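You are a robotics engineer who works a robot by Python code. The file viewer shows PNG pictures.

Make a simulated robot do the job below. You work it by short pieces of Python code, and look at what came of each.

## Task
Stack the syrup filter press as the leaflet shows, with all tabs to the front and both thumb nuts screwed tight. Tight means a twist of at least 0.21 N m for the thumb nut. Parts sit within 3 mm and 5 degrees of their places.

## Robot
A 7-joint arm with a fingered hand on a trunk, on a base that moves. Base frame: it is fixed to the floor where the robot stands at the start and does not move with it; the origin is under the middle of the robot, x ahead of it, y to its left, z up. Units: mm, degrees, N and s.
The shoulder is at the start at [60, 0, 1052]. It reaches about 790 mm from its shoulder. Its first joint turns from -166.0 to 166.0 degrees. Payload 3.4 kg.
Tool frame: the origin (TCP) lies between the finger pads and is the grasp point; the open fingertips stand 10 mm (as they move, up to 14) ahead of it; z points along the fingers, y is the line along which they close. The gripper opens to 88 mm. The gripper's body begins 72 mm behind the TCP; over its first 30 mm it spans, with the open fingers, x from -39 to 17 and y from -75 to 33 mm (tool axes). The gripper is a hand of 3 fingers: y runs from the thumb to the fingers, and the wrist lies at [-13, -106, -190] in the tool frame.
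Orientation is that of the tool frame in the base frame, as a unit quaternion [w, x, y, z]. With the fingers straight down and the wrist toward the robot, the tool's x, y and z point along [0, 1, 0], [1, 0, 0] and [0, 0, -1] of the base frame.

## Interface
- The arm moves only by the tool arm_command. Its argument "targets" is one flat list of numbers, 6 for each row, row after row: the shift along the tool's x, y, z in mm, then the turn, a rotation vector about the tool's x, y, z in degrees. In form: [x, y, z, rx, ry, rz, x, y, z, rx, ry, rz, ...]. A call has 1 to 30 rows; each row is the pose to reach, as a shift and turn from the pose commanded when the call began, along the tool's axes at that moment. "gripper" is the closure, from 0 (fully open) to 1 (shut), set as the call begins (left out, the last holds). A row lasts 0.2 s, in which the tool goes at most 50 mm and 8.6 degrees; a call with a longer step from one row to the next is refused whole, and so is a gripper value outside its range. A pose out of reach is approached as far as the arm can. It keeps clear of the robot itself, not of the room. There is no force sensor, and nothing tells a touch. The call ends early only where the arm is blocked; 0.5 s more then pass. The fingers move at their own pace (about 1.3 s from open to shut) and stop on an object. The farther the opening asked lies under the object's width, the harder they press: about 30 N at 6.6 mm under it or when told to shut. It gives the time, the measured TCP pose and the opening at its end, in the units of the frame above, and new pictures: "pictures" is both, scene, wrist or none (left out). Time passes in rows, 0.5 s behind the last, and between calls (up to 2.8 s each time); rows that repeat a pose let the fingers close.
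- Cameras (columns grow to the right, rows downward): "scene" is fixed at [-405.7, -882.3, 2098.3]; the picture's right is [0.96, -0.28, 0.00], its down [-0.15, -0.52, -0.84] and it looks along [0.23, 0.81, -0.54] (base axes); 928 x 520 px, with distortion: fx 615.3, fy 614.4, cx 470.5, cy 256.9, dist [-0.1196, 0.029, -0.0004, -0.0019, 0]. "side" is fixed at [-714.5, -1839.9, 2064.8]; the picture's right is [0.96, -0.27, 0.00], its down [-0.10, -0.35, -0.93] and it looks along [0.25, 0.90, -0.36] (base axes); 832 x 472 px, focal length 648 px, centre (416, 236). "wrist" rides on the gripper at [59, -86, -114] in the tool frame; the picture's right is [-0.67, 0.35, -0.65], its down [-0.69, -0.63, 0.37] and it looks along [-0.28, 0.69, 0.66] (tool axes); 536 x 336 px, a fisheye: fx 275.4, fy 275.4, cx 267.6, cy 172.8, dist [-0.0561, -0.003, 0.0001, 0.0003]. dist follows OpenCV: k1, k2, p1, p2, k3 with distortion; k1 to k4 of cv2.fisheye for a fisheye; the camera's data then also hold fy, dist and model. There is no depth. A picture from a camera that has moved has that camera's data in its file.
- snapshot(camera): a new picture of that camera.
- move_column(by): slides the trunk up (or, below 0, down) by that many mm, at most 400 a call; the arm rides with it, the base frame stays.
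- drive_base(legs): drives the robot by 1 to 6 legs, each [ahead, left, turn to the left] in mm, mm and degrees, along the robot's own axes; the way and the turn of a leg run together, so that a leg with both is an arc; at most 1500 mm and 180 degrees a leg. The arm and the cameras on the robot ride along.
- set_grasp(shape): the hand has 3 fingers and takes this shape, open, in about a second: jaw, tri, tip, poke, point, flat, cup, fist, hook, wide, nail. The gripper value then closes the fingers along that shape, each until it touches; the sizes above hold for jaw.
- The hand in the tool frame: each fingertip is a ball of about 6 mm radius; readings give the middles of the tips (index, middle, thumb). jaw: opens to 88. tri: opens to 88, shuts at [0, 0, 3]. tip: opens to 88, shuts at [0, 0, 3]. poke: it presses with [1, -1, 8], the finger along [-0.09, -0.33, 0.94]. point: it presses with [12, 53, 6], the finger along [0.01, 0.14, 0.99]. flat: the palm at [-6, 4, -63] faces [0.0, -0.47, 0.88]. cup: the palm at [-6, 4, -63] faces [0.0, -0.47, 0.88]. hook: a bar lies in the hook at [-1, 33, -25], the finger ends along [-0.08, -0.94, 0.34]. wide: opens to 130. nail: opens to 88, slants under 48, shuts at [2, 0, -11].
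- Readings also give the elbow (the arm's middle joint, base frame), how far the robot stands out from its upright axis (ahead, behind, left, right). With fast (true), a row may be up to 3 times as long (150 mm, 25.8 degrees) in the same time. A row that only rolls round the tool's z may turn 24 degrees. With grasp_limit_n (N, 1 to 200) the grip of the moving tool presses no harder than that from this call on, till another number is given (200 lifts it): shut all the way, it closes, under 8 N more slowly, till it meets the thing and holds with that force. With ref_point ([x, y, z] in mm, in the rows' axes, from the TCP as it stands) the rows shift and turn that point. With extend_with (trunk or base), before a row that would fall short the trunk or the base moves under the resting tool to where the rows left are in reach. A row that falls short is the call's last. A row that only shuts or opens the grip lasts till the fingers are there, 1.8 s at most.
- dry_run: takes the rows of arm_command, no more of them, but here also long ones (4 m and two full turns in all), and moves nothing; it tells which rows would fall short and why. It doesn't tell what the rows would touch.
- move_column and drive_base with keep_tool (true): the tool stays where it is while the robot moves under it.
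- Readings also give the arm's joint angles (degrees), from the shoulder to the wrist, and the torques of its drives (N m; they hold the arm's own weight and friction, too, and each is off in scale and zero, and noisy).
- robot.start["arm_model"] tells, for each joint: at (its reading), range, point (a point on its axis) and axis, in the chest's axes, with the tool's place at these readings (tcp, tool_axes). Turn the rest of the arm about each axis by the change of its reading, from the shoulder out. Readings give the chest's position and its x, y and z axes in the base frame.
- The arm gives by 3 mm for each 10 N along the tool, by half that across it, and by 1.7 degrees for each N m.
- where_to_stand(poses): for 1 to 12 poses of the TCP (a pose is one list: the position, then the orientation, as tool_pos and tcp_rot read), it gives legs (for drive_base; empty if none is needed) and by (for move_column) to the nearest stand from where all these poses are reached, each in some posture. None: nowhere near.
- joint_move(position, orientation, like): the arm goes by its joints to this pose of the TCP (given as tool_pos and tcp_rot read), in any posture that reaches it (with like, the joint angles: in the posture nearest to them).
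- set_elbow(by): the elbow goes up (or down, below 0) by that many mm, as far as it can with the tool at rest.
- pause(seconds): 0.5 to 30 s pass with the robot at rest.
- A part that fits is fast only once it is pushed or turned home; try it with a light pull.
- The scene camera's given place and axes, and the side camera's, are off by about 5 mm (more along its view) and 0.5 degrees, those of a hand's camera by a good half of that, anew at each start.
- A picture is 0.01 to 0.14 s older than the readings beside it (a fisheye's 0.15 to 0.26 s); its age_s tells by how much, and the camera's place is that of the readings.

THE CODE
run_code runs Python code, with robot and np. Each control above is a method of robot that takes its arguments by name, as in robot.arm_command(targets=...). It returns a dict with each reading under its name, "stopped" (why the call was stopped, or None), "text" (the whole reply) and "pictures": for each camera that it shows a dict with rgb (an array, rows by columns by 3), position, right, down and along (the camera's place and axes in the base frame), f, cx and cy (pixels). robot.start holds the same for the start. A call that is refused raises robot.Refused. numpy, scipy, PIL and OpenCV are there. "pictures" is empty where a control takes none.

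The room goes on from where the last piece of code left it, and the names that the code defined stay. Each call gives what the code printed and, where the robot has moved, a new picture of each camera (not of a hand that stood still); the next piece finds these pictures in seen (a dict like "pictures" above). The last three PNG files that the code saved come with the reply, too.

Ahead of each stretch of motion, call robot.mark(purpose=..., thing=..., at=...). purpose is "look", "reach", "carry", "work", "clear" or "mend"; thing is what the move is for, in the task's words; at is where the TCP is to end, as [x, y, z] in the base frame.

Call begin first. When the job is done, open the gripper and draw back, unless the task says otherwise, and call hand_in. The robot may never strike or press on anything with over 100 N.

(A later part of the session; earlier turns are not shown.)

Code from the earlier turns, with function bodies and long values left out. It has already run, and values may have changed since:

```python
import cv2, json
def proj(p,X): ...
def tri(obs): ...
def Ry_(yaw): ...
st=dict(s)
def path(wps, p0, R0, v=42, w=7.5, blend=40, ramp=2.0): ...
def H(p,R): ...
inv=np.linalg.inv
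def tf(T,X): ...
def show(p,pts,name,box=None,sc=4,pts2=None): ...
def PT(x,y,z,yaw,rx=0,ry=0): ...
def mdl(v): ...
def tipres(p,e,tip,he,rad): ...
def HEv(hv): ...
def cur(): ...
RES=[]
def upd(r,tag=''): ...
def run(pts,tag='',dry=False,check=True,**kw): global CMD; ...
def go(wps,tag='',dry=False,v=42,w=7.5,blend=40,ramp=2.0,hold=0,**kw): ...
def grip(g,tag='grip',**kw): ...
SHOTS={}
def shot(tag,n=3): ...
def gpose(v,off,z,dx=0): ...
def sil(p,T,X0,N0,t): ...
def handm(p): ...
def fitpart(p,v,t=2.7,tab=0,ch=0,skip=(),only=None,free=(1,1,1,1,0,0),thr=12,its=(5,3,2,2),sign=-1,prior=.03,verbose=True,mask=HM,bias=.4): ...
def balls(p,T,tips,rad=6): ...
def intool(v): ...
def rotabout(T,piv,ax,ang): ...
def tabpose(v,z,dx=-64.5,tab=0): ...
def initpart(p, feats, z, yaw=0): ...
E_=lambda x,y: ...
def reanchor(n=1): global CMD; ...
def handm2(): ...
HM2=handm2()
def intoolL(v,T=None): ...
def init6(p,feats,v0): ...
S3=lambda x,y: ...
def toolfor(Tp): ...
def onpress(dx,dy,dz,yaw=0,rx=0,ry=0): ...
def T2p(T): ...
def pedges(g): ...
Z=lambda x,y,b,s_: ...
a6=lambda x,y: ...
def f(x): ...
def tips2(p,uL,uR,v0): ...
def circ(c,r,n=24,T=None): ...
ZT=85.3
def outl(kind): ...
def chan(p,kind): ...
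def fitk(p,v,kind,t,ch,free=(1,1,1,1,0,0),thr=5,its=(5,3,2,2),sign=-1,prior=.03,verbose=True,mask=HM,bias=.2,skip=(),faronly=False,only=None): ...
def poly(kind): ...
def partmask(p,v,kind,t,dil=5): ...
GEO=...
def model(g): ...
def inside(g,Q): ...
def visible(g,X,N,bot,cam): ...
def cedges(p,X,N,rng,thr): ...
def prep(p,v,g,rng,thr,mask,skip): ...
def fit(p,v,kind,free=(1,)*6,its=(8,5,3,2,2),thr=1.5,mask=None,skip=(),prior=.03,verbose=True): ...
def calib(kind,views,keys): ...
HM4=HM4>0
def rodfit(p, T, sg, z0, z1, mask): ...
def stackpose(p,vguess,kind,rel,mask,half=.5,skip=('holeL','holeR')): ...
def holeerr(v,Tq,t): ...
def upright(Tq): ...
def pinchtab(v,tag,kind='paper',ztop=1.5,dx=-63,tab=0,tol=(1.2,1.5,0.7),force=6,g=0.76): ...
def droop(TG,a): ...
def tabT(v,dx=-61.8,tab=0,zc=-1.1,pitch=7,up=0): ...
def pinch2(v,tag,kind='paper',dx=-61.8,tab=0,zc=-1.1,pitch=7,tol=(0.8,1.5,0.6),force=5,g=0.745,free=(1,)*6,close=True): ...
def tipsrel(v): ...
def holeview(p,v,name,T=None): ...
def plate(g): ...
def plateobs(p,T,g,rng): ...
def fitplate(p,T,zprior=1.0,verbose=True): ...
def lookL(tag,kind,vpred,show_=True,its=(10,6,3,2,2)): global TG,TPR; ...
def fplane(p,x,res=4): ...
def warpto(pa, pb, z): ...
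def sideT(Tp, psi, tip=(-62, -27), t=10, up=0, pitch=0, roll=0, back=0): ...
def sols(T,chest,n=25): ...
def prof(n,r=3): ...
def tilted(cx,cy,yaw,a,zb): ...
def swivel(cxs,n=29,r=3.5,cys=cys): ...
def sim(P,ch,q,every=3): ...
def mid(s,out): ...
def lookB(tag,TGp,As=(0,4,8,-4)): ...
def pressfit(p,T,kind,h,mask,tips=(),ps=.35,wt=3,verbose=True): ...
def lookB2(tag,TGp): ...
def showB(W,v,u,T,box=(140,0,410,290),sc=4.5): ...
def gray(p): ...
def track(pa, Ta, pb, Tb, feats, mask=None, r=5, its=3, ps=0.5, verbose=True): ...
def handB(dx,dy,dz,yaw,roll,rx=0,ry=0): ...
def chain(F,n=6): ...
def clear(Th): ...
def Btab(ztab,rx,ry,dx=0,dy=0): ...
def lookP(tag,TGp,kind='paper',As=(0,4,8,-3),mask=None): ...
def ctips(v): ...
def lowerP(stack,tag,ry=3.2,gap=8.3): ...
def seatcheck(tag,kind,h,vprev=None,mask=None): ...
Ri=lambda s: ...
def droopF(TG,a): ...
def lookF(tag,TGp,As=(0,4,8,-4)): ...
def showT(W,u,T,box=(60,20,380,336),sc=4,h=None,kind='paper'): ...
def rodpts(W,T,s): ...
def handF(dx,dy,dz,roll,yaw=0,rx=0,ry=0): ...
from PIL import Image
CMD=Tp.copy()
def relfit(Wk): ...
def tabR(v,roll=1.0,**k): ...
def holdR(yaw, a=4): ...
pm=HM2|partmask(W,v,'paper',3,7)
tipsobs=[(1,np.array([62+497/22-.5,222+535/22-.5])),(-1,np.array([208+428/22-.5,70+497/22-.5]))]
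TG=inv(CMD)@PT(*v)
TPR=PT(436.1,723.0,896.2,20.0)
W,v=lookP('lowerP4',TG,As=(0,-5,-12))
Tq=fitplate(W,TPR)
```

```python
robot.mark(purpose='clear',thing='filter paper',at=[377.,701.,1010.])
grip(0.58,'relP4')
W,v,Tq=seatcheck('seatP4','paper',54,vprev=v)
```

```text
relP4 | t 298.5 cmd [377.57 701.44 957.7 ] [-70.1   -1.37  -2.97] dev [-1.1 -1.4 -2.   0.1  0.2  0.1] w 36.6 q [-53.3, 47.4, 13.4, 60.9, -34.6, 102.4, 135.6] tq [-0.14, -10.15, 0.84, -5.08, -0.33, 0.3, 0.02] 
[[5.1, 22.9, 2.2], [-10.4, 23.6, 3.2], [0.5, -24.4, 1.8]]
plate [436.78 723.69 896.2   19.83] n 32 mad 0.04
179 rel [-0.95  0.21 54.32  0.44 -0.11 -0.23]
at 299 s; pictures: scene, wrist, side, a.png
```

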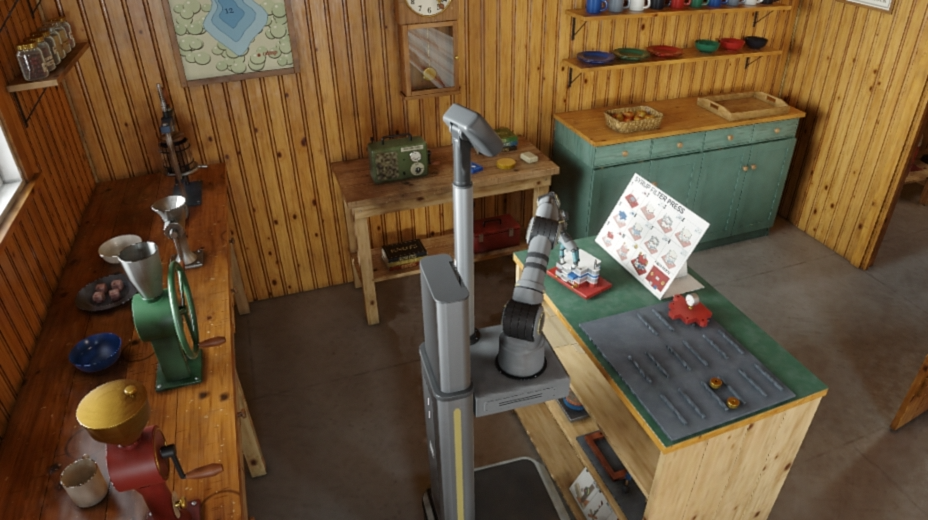

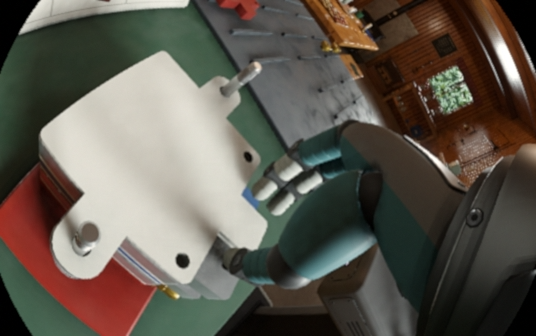

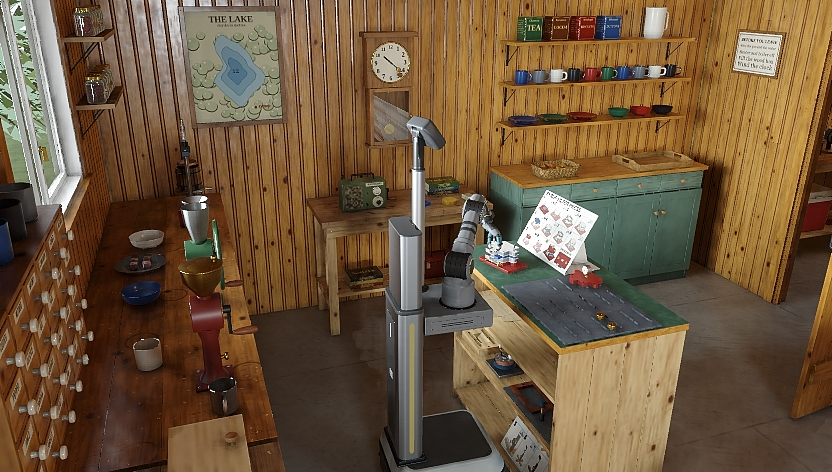

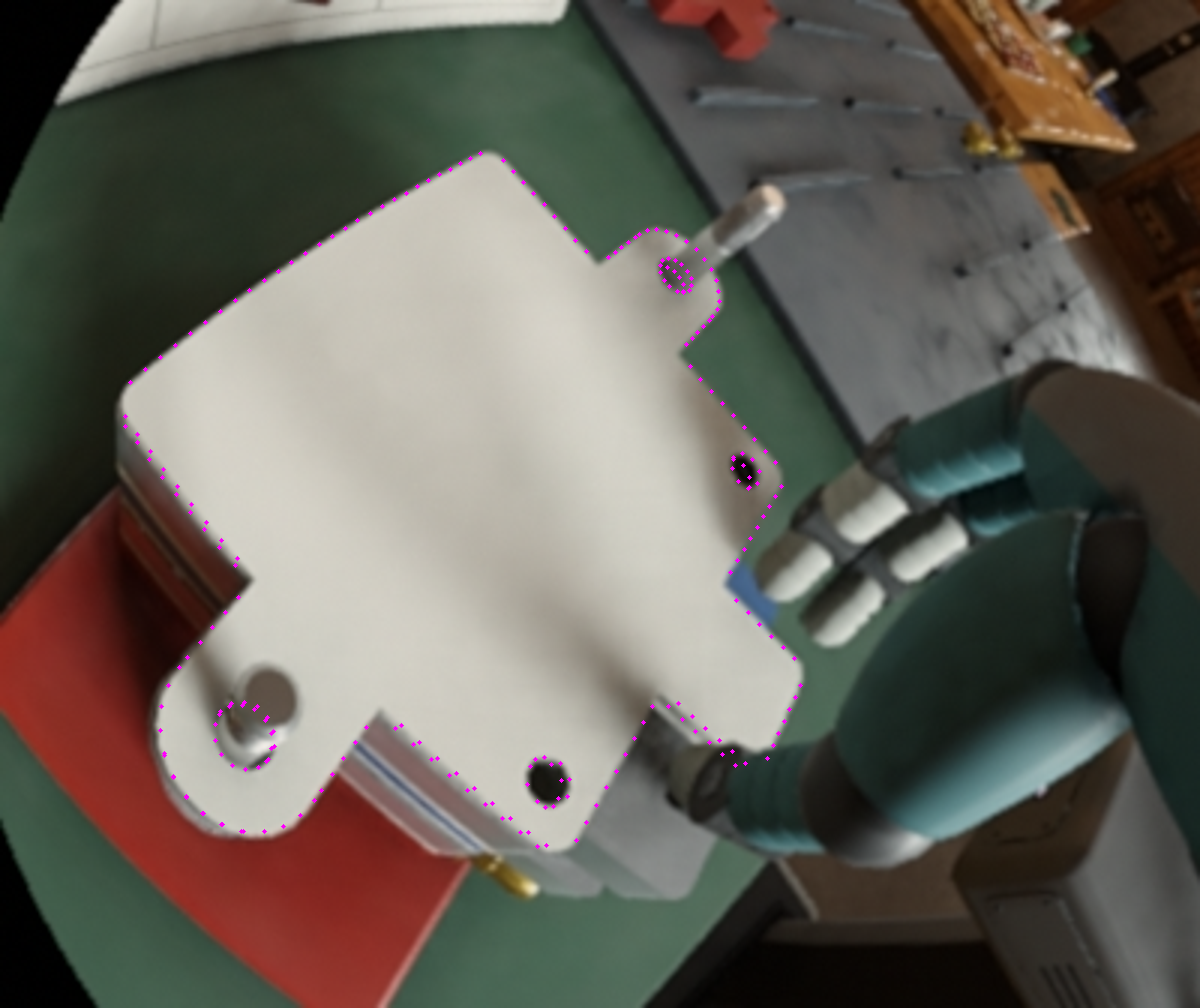

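```python
STACK=[3,16,3,10,3,16,3]
cand=[]
for k,Wk in SHOTS.items():
    P=np.array([[700,430,900.]]); d=P[0]-Wk['position']; 
    if d@Wk['along']<.3*np.linalg.norm(d): continue
    u=proj(Wk,P)[0]
    if 30<u[0]<500 and 25<u[1]<315 and not HM2[int(u[1]),int(u[0])]: cand.append((np.linalg.norm(d),k,u.round()))
cand.sort(key=lambda a:a[0]); print([(round(a),b,c.tolist()) for a,b,c in cand[:25]])
ims=[]
for d,k,u in cand[:12]:
    r=int(275*110/d); Wk=SHOTS[k]; im=Image.fromarray(Wk['rgb']).crop((int(u[0])-r,int(u[1])-r,int(u[0])+r,int(u[1])+r)).resize((440,440),Image.BICUBIC); im=np.array(im); cv2.putText(im,k,(5,20),0,.7,(0,255,255),2); ims.append(im)
while len(ims)<12: ims.append(np.zeros((440,440,3),np.uint8))
Image.fromarray(np.vstack([np.hstack(ims[i:i+4]) for i in(0,4,8)])).save('a.png')
ps=[robot.snapshot(camera='scene')['pictures']['scene'] for i in range(5)]; im=np.mean([p['rgb'] for p in ps],0).astype(np.uint8)
Image.fromarray(im).crop((655,280,725,335)).resize((1120,880),Image.BICUBIC).save('b.png')
```

```text
[(158, 'W8', [86.0, 25.0]), (172, 'W3', [84.0, 47.0]), (175, 'W5', [82.0, 57.0]), (240, 'W2', [83.0, 111.0]), (294, 'fixA2', [315.0, 61.0]), (294, 'gripA2', [315.0, 61.0]), (297, 'atA2', [314.0, 62.0]), (298, 'W45', [298.0, 57.0]), (298, 'W46', [298.0, 57.0]), (305, 'W43', [296.0, 76.0]), (308, 'W25', [158.0, 28.0]), (419, 'W47', [168.0, 25.0]), (537, 'W1', [374.0, 283.0]), (545, 'W34', [389.0, 285.0]), (553, 'W33', [379.0, 279.0]), (555, 'W97', [379.0, 286.0])]
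at 299 s; pictures: a.png, b.png
```

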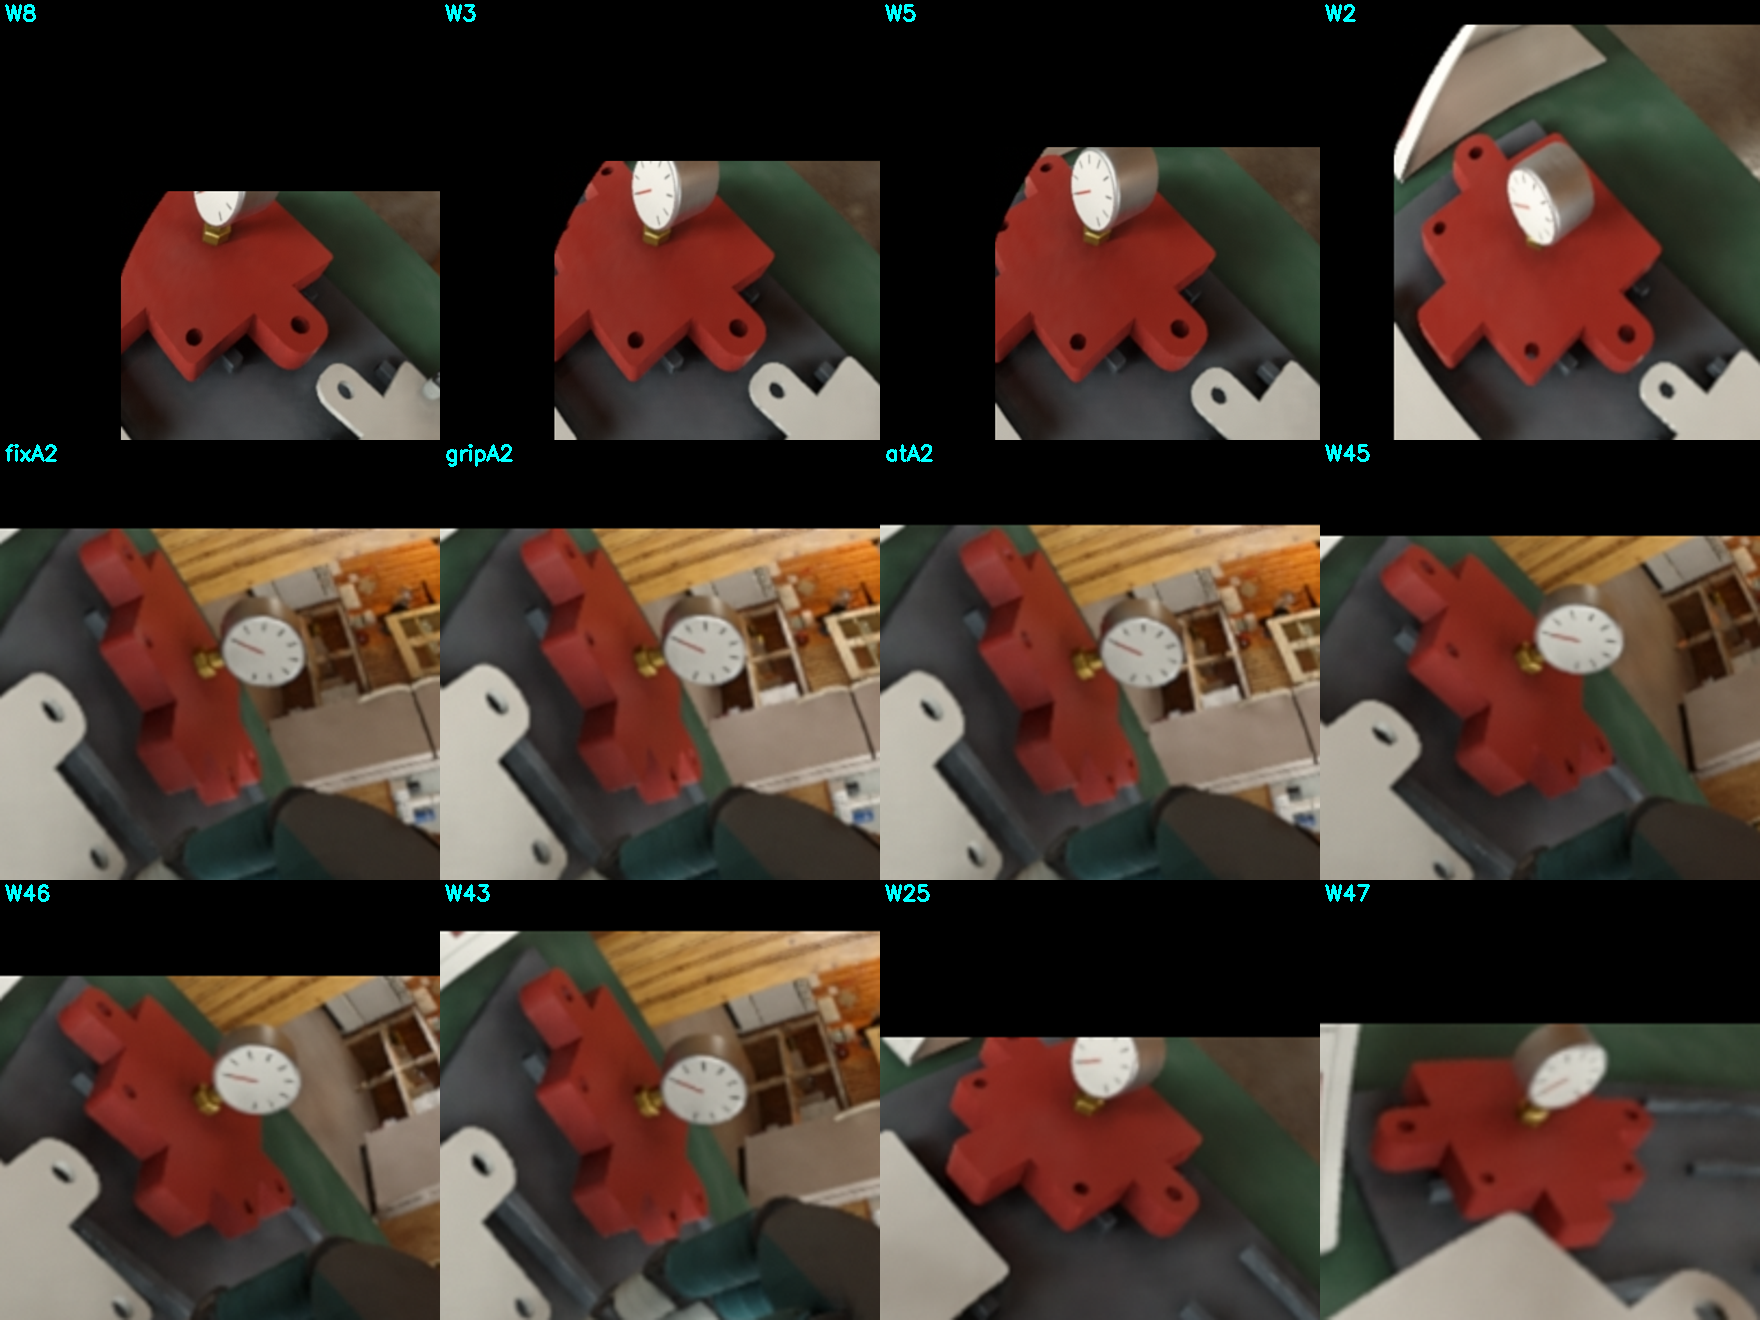

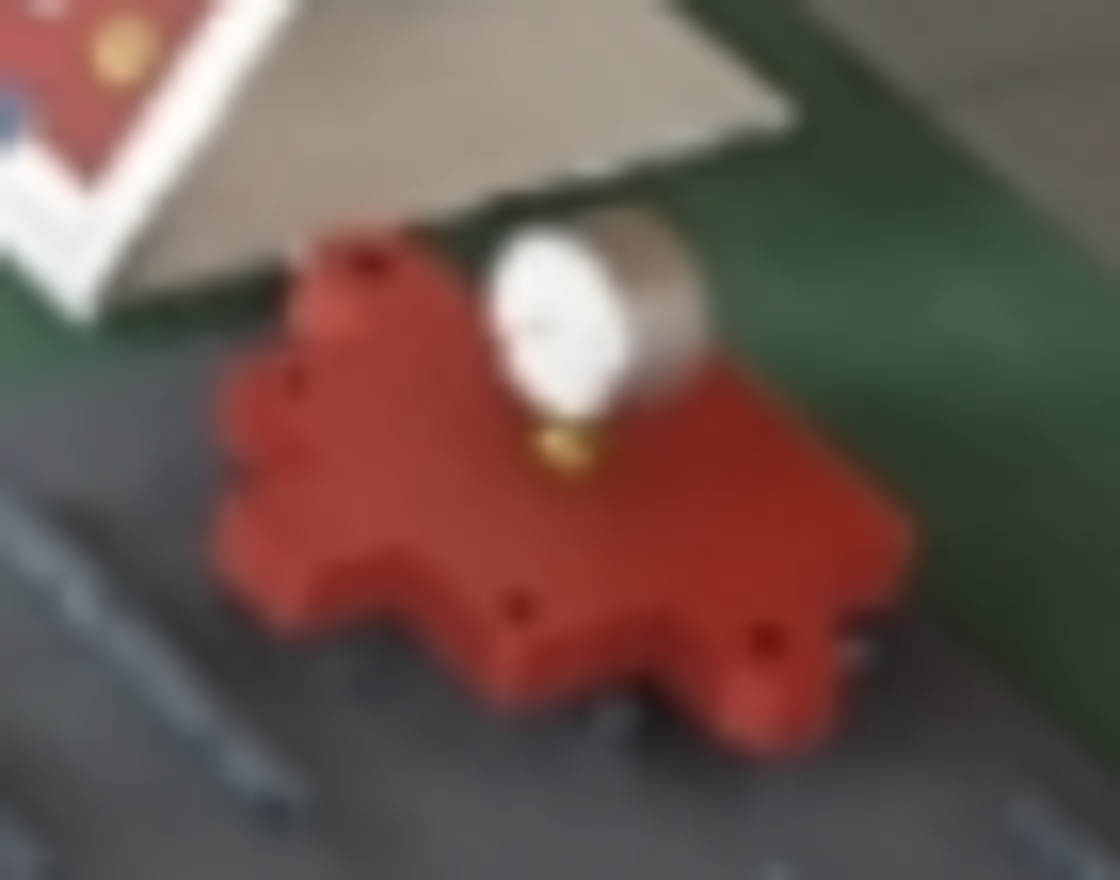

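```python
W2_=SHOTS['W2']; show(W2_,None,'a.png',(0,20,200,220),7); W45_=SHOTS['W45']; show(W45_,None,'b.png',(200,0,380,140),8); show(SHOTS['W5'],None,'c.png',(0,0,220,200),6)
```

```text
at 299 s; pictures: a.png, b.png, c.png
```

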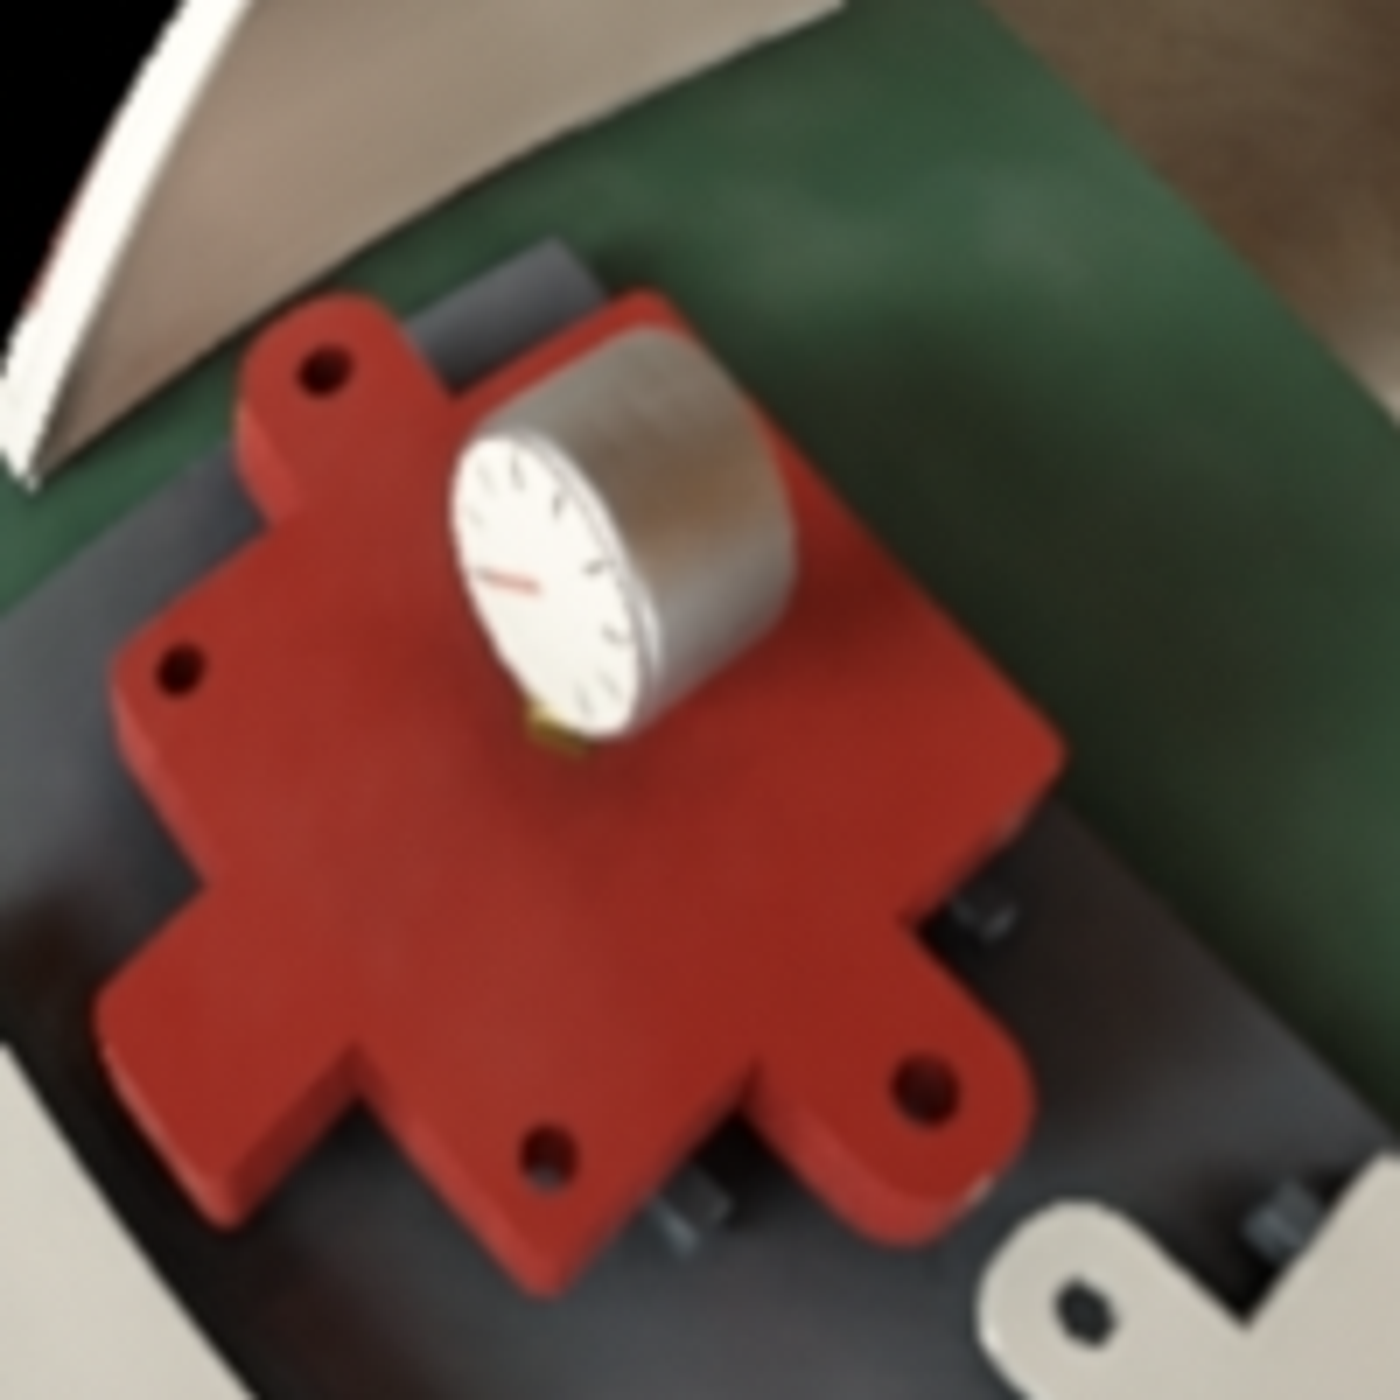

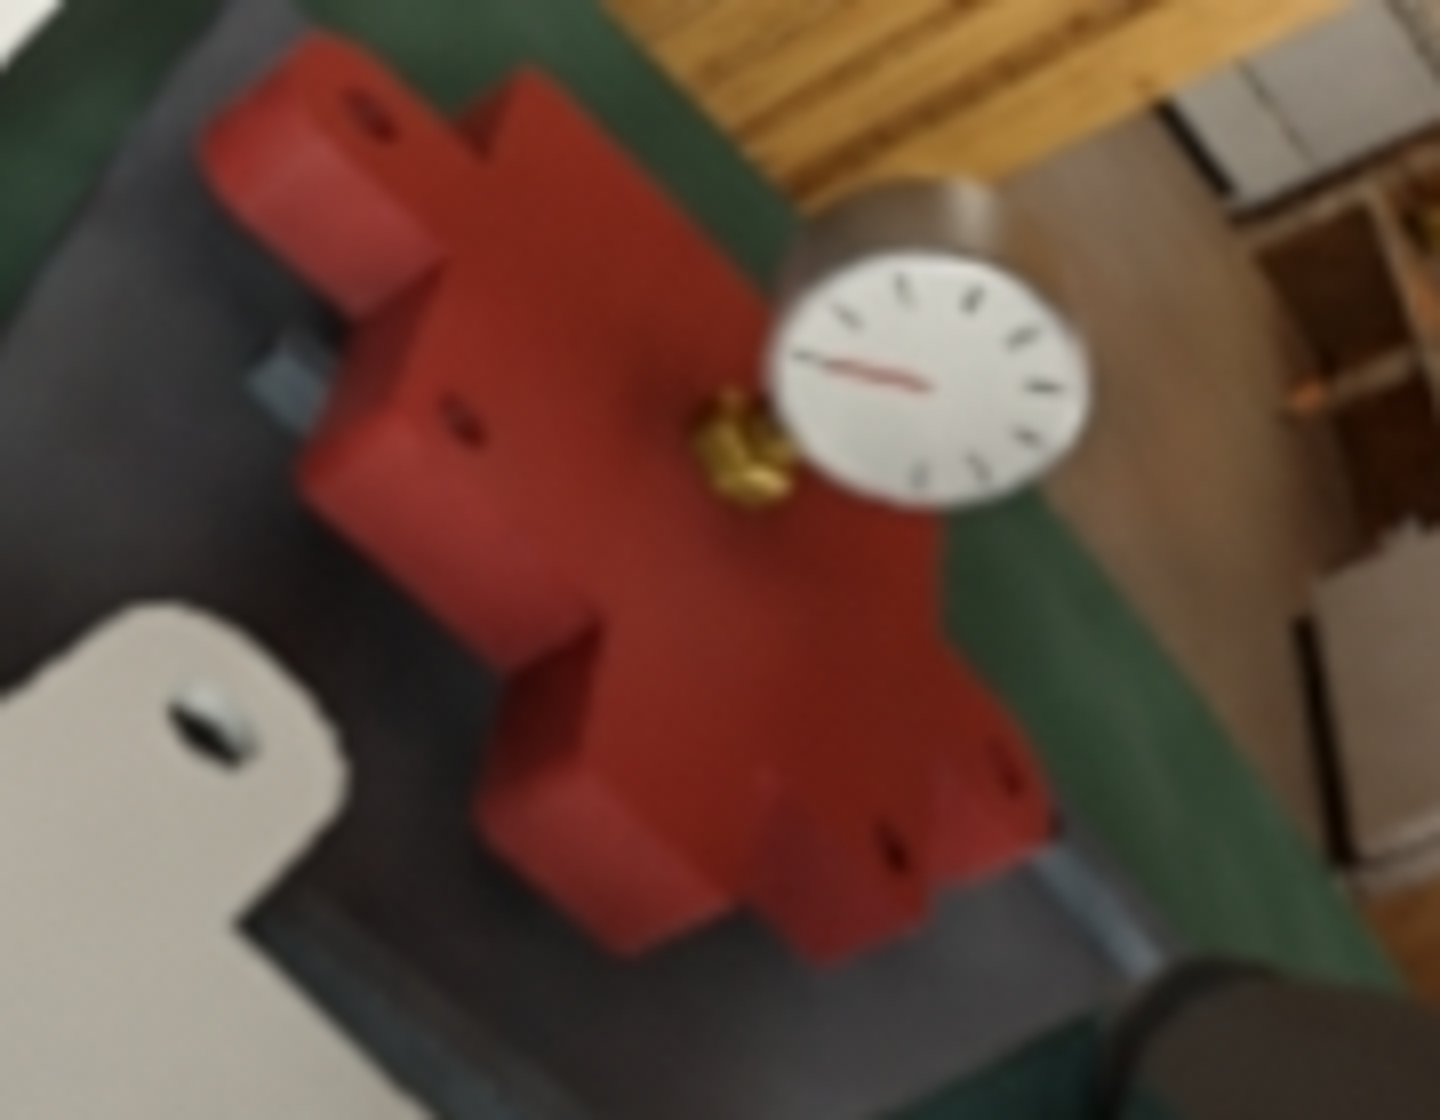

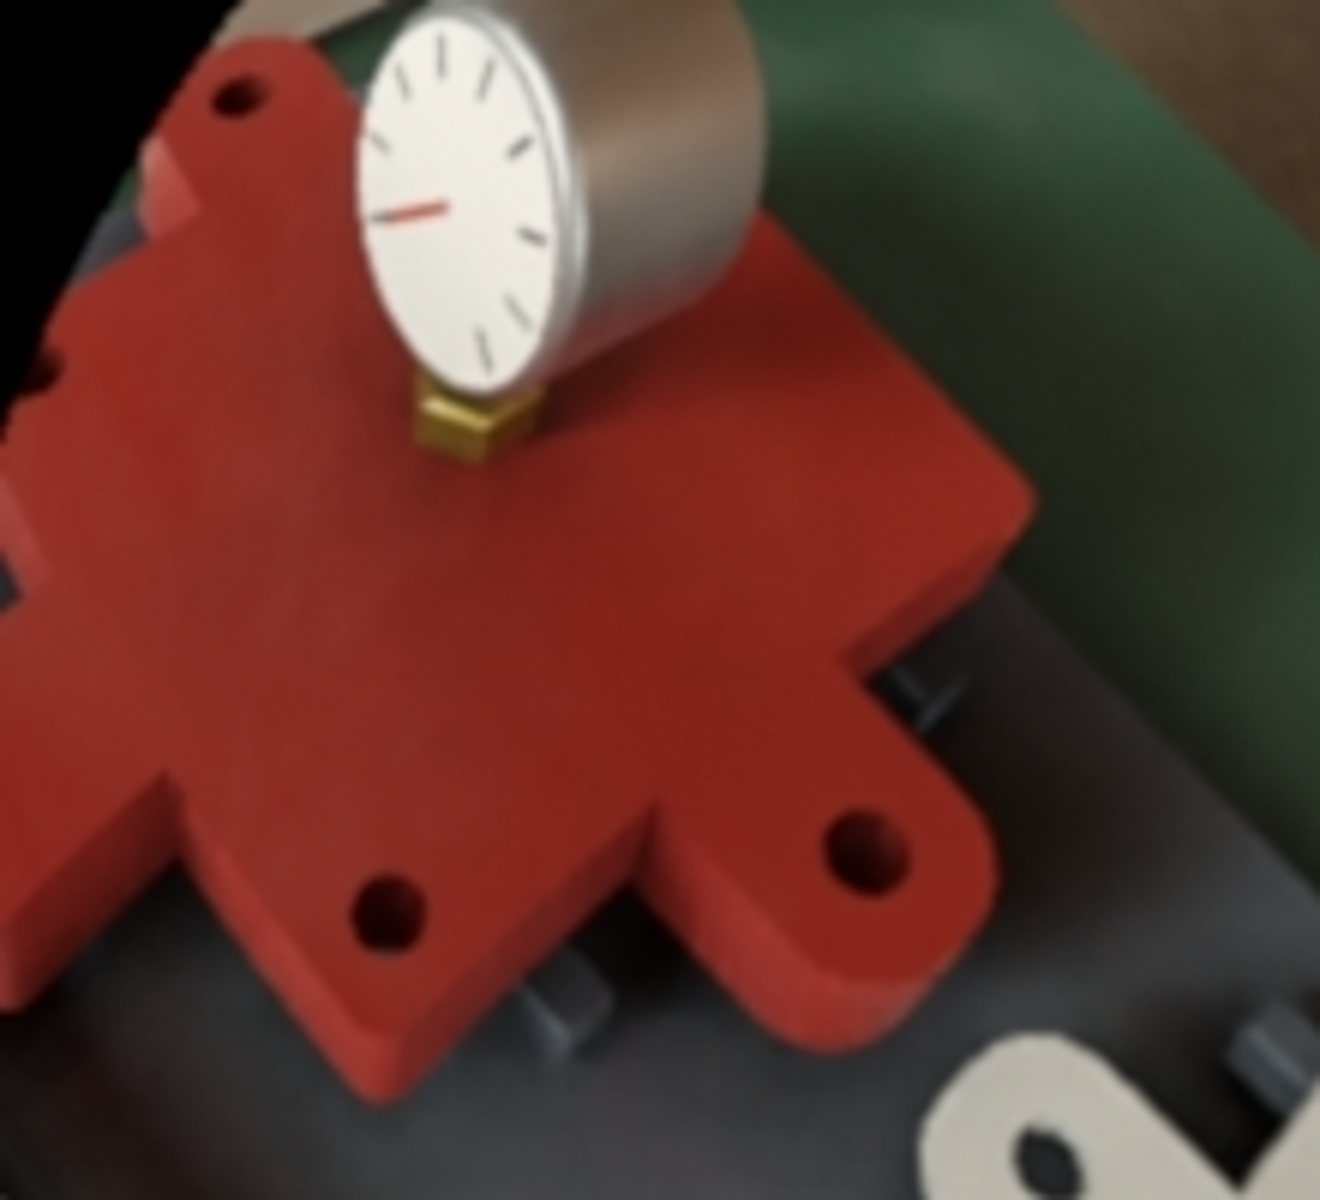

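```python
GEO['cap']['t']=16
f2=lambda x,y:(x/7-.5,20+y/7-.5); f45=lambda x,y:(200+x/8-.5,y/8-.5); f5=lambda x,y:(x/6-.5,y/6-.5)
HOL=[[0,68.05,0],[0,-68.05,0],[-41,41,0],[-41,-41,0]]
va=init6(W2_,list(zip(HOL,[f2(326,370),f2(926,1090),f2(181,669),f2(549,1156)])),[700,430,892,4,0,0])
vb=init6(W45_,list(zip(HOL,[f45(370,117),f45(1005,765),f45(463,420),f45(893,848)]))+[([50,50,0],f45(528,60))],[700,430,892,4,0,0])
W5_=SHOTS['W5']
vc=init6(W5_,[(HOL[0],f5(238,95)),(HOL[1],f5(867,852)),(HOL[3],f5(388,912)),([50,-50,0],f5(1045,497))],[700,430,892,4,0,0])
print(va,vb,vc)
def gmask(p,v,dil=7):
    a=np.linspace(0,2*np.pi,24); P=np.concatenate([np.c_[np.full(24,x),21*np.cos(a),33+21*np.sin(a)] for x in(-14,14)]+[circ([0,0,0],9)])
    m=np.zeros((336,536),np.uint8); cv2.fillConvexPoly(m,cv2.convexHull(np.round(proj(p,tf(PT(*v),P))).astype(np.int32)),1); return cv2.dilate(m,np.ones((dil,dil),np.uint8))>0
views=[]
for p,v_ in((W2_,va),(W45_,vb),(W5_,vc)):
    m=gmask(p,v_)|HM2; v_,u_,e_=fit(p,v_,'cap',mask=m,its=(5,3,2,2)); views.append((p,v_,m))
calib('cap',views,['t','tw','tl','e','hr','pr'])
```

```text
init res 0.07123010458332502
init res 0.2556597894477761
init res 0.4106091884606258
[697.91 427.61 890.82   3.73  -0.04  -0.29] [700.39 434.42 892.2    4.17   0.32   0.2 ] [698.71 430.23 891.41   3.92  -0.1   -0.48]
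fit cap [697.75 427.52 890.9    3.67  -0.2   -0.65   1.18] n 168 mad 0.1
fit cap [700.6  434.47 892.06   4.12   0.31  -0.01   0.66] n 199 mad 0.13
fit cap [698.89 429.98 891.21   3.7   -0.2   -0.19   1.12] n 170 mad 0.13
[[697.63 427.4  891.17   3.69  -0.21  -0.62]
 [700.47 434.48 892.08   4.17   0.36  -0.03]
 [698.86 429.89 891.3    3.67  -0.2   -0.19]] {'t': 15.86, 'tw': 14.03, 'tl': 25.86, 'e': 13.18, 'hr': 4.48, 'pr': 3.73, 'bias': 0.91} 0.11473232633691027
at 299 s; pictures: none, as the robot has not moved
```

```python
def incap(p,v):
    q=dict(p); Ti=inv(PT(*v)); q['position']=tf(Ti,p['position'])[0]
    for k in('right','down','along'): q[k]=Ti[:3,:3]@np.array(p[k])
    return q
Q=[incap(p,v_) for p,v_,m in views]
print('dial centre',tri([(Q[0],np.array(f2(537,586))),(Q[1],np.array(f45(928,386))),(Q[2],np.array(f5(448,207)))]))
def gauge(xf,xb,zc,r,n=36):
    a=np.linspace(0,2*np.pi,n,endpoint=False); return np.concatenate([np.c_[np.full(n,x),r*np.cos(a),zc+r*np.sin(a)] for x in(xf,xb)])
G_=gauge(-12,12,34,20)
show(Q[0],proj(Q[0],G_),'a.png',(40,50,140,140),10); show(Q[1],proj(Q[1],G_),'b.png',(270,10,350,80),12); show(Q[2],proj(Q[2],G_),'c.png',(40,0,150,90),9)
```

```text
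dial centre (array([-11.11,   0.1 ,  34.1 ]), [[0.1, 0.3], [-0.1, 0.0], [-0.0, -0.5]])
at 299 s; pictures: a.png, b.png, c.png
```

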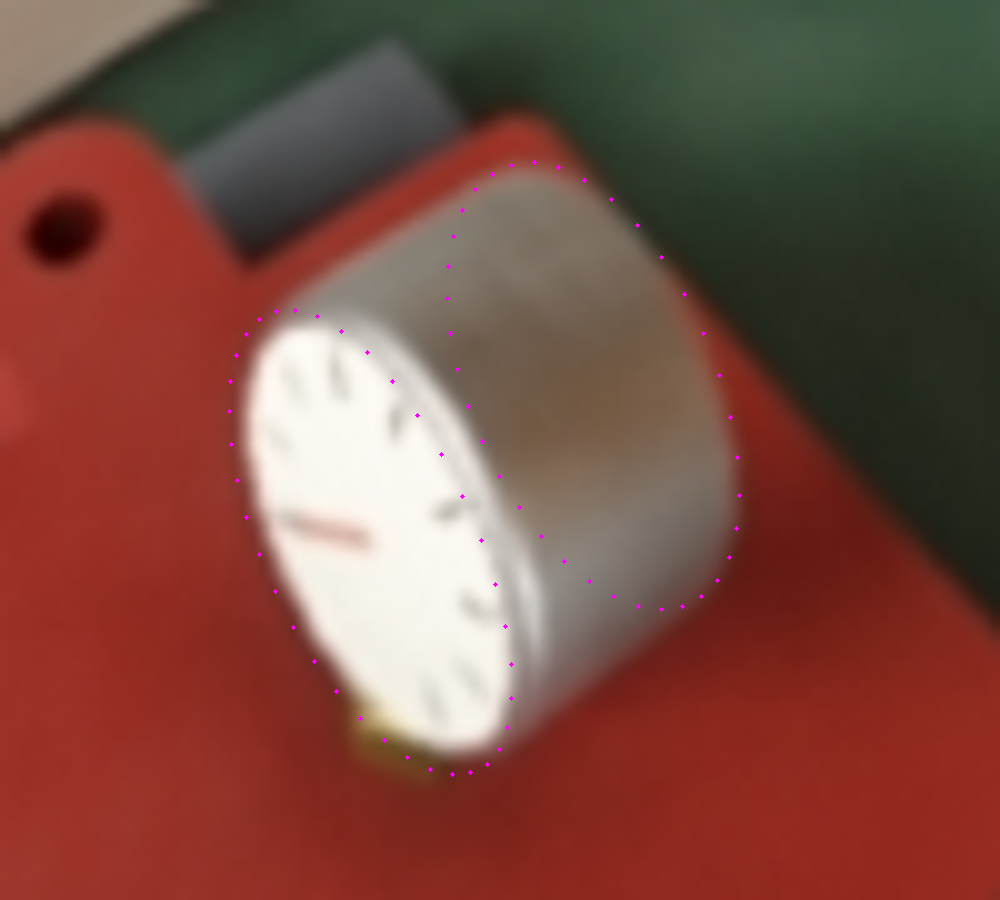

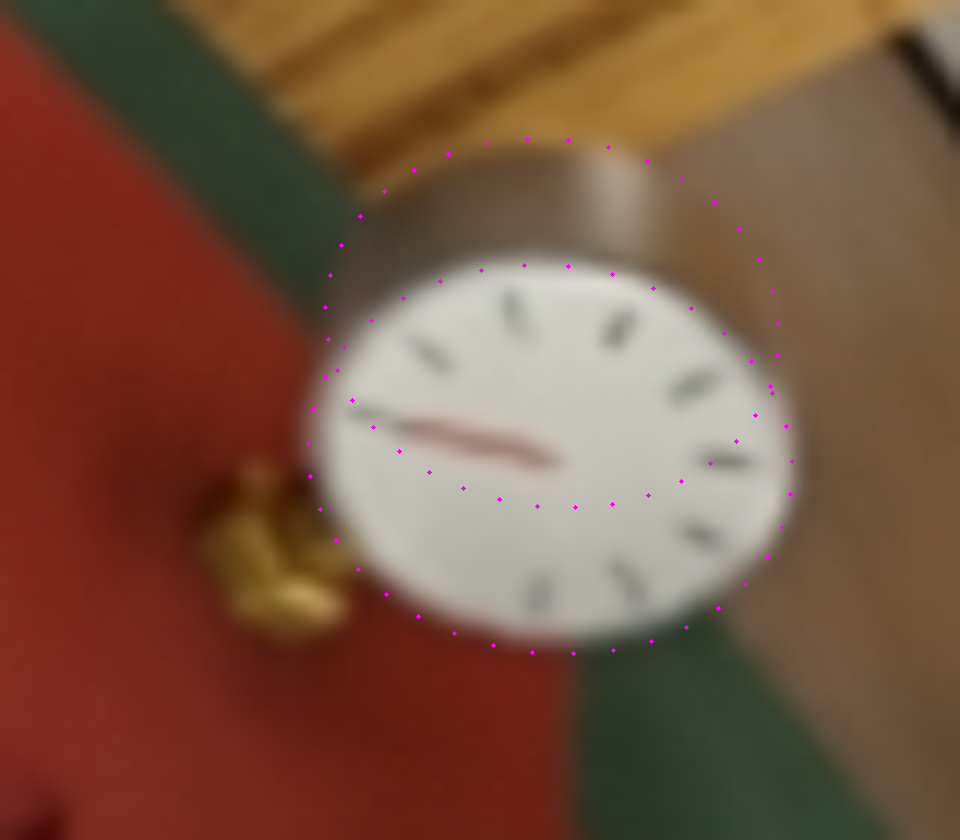

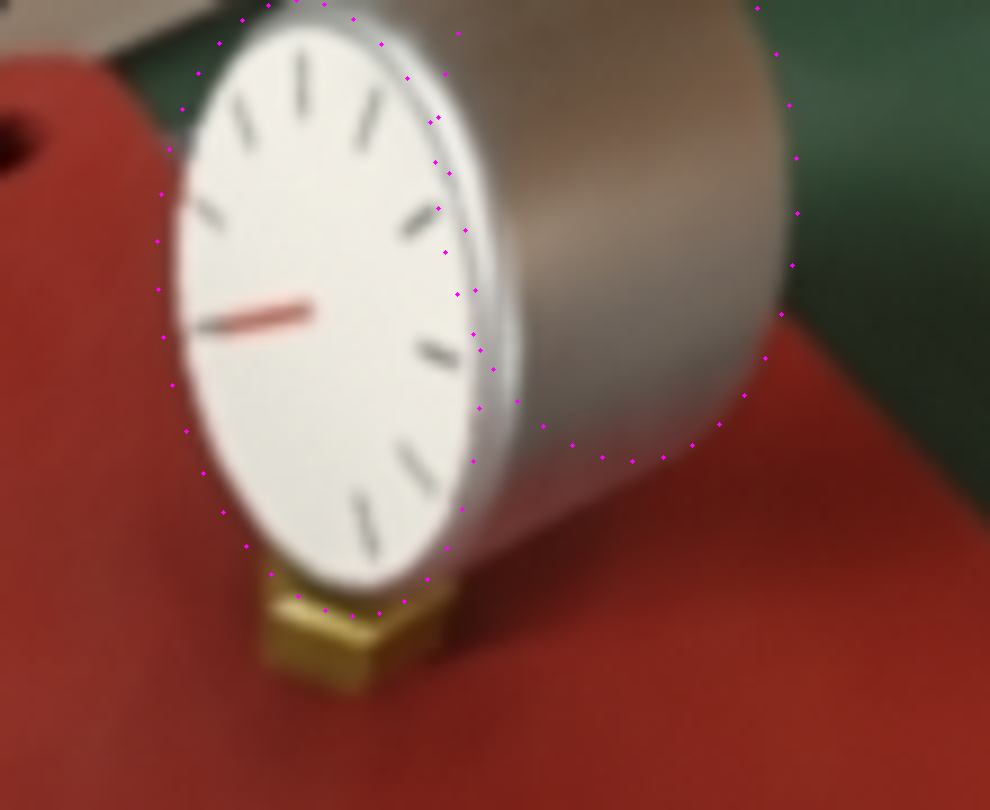

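```python
vC=np.array([699.5,432,891.8,3.9,0,0])
def capT(v,up=0,z=32.5,dx=.5,dy=0): T=PT(*v[:4])@H([dx,dy,z+up],Ry_(0)); return T[:3,3],T[:3,:3]
p0,R0=cur()
wps=[(p0+[0,-4,42],R0),([440,570,1015],Ry_(-38)),([640,445,1000],Ry_(-2)),capT(vC,up=42)]
go(wps,dry=True,v=42,w=7.5,blend=30)
sim(path(wps,p0,R0,42,7.5,30,2),np.array(st['chest position']),np.array(st['joint angles']),3)
```

```text
DRY 15 every row is in reach
fingertips at the last pose, as now bent (base frame): [[724.0, 439.0, 963.0], [725.0, 424.0, 963.0], [676.0, 430.0, 964.0]]
0 [-54.  47.  13.  59. -35. 105. 135.] 0.0 [ 204.  525. 1207.]
3 [-45.  28.  14.  83. -40.  90. 121.] 0.0 [ 184.  461. 1269.]
6 [-33.  12.  10. 103. -43.  64.  97.] 0.0 [ 152.  401. 1302.]
9 [-18.  17.   7.  98. -39.  43.  65.] 0.0 [ 186.  386. 1293.]
12 [  2.  35.  17.  76. -26.  36.  26.] 0.0 [ 259.  352. 1249.]
14 [  4.  46.  20.  62. -25.  38.  16.] 0.0 [ 295.  345. 1210.]
at 299 s; pictures: scene, wrist, side
```

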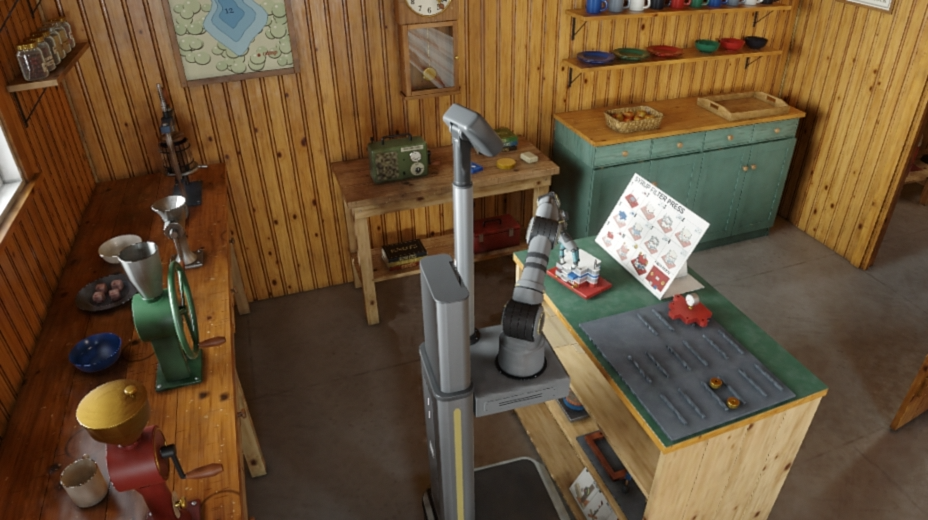

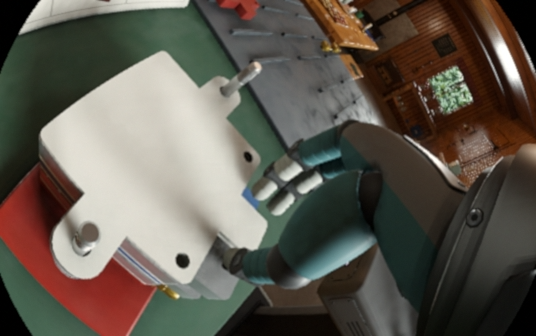

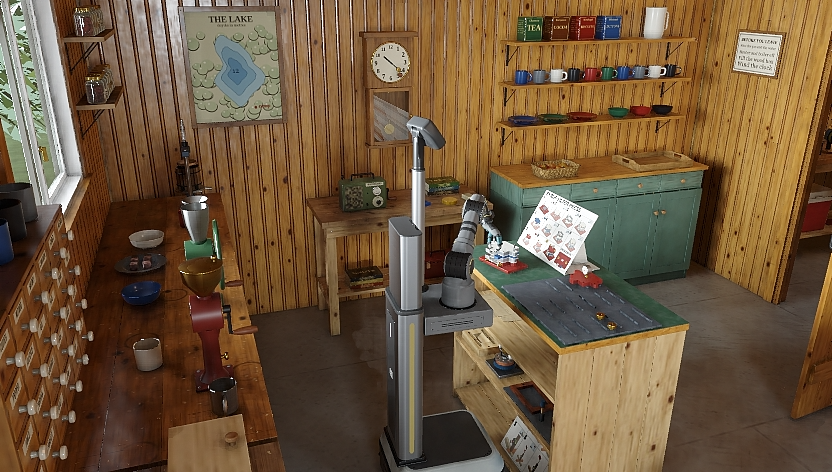

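```python
robot.mark(purpose='reach',thing='cap',at=[float(x) for x in capT(vC)[0]])
go(wps,'preC',v=42,w=7.5,blend=30,gripper=0.54)
W=shot('preC',3); v,u,e=fit(W,vC,'cap',mask=HM4|gmask(W,vC),its=(12,8,5,3,2,2)); vC=v.copy()
show(W,u,'a.png',(0,0,536,336),3,np.r_[balls(W,CMD,st['fingertips']),proj(W,tf(PT(*v),gauge(-11,11.5,34,20)))])
```

```text
preC | t 302.0 cmd [700.   432.03 966.3 ] [3.9 0.  0. ] dev [-0.5 -0.4 -0.3  0.2  0.2 -0.2] w 40.3 q [2.8, 45.9, 17.3, 62.1, -21.8, 37.4, 14.8] tq [0.16, -10.43, 1.79, -5.46, 0.05, -0.39, 0.02] 
fit cap [701.62 429.55 892.33   4.13   0.32  -0.39   0.98] n 143 mad 0.09
at 302 s; pictures: scene, wrist, side, a.png
```

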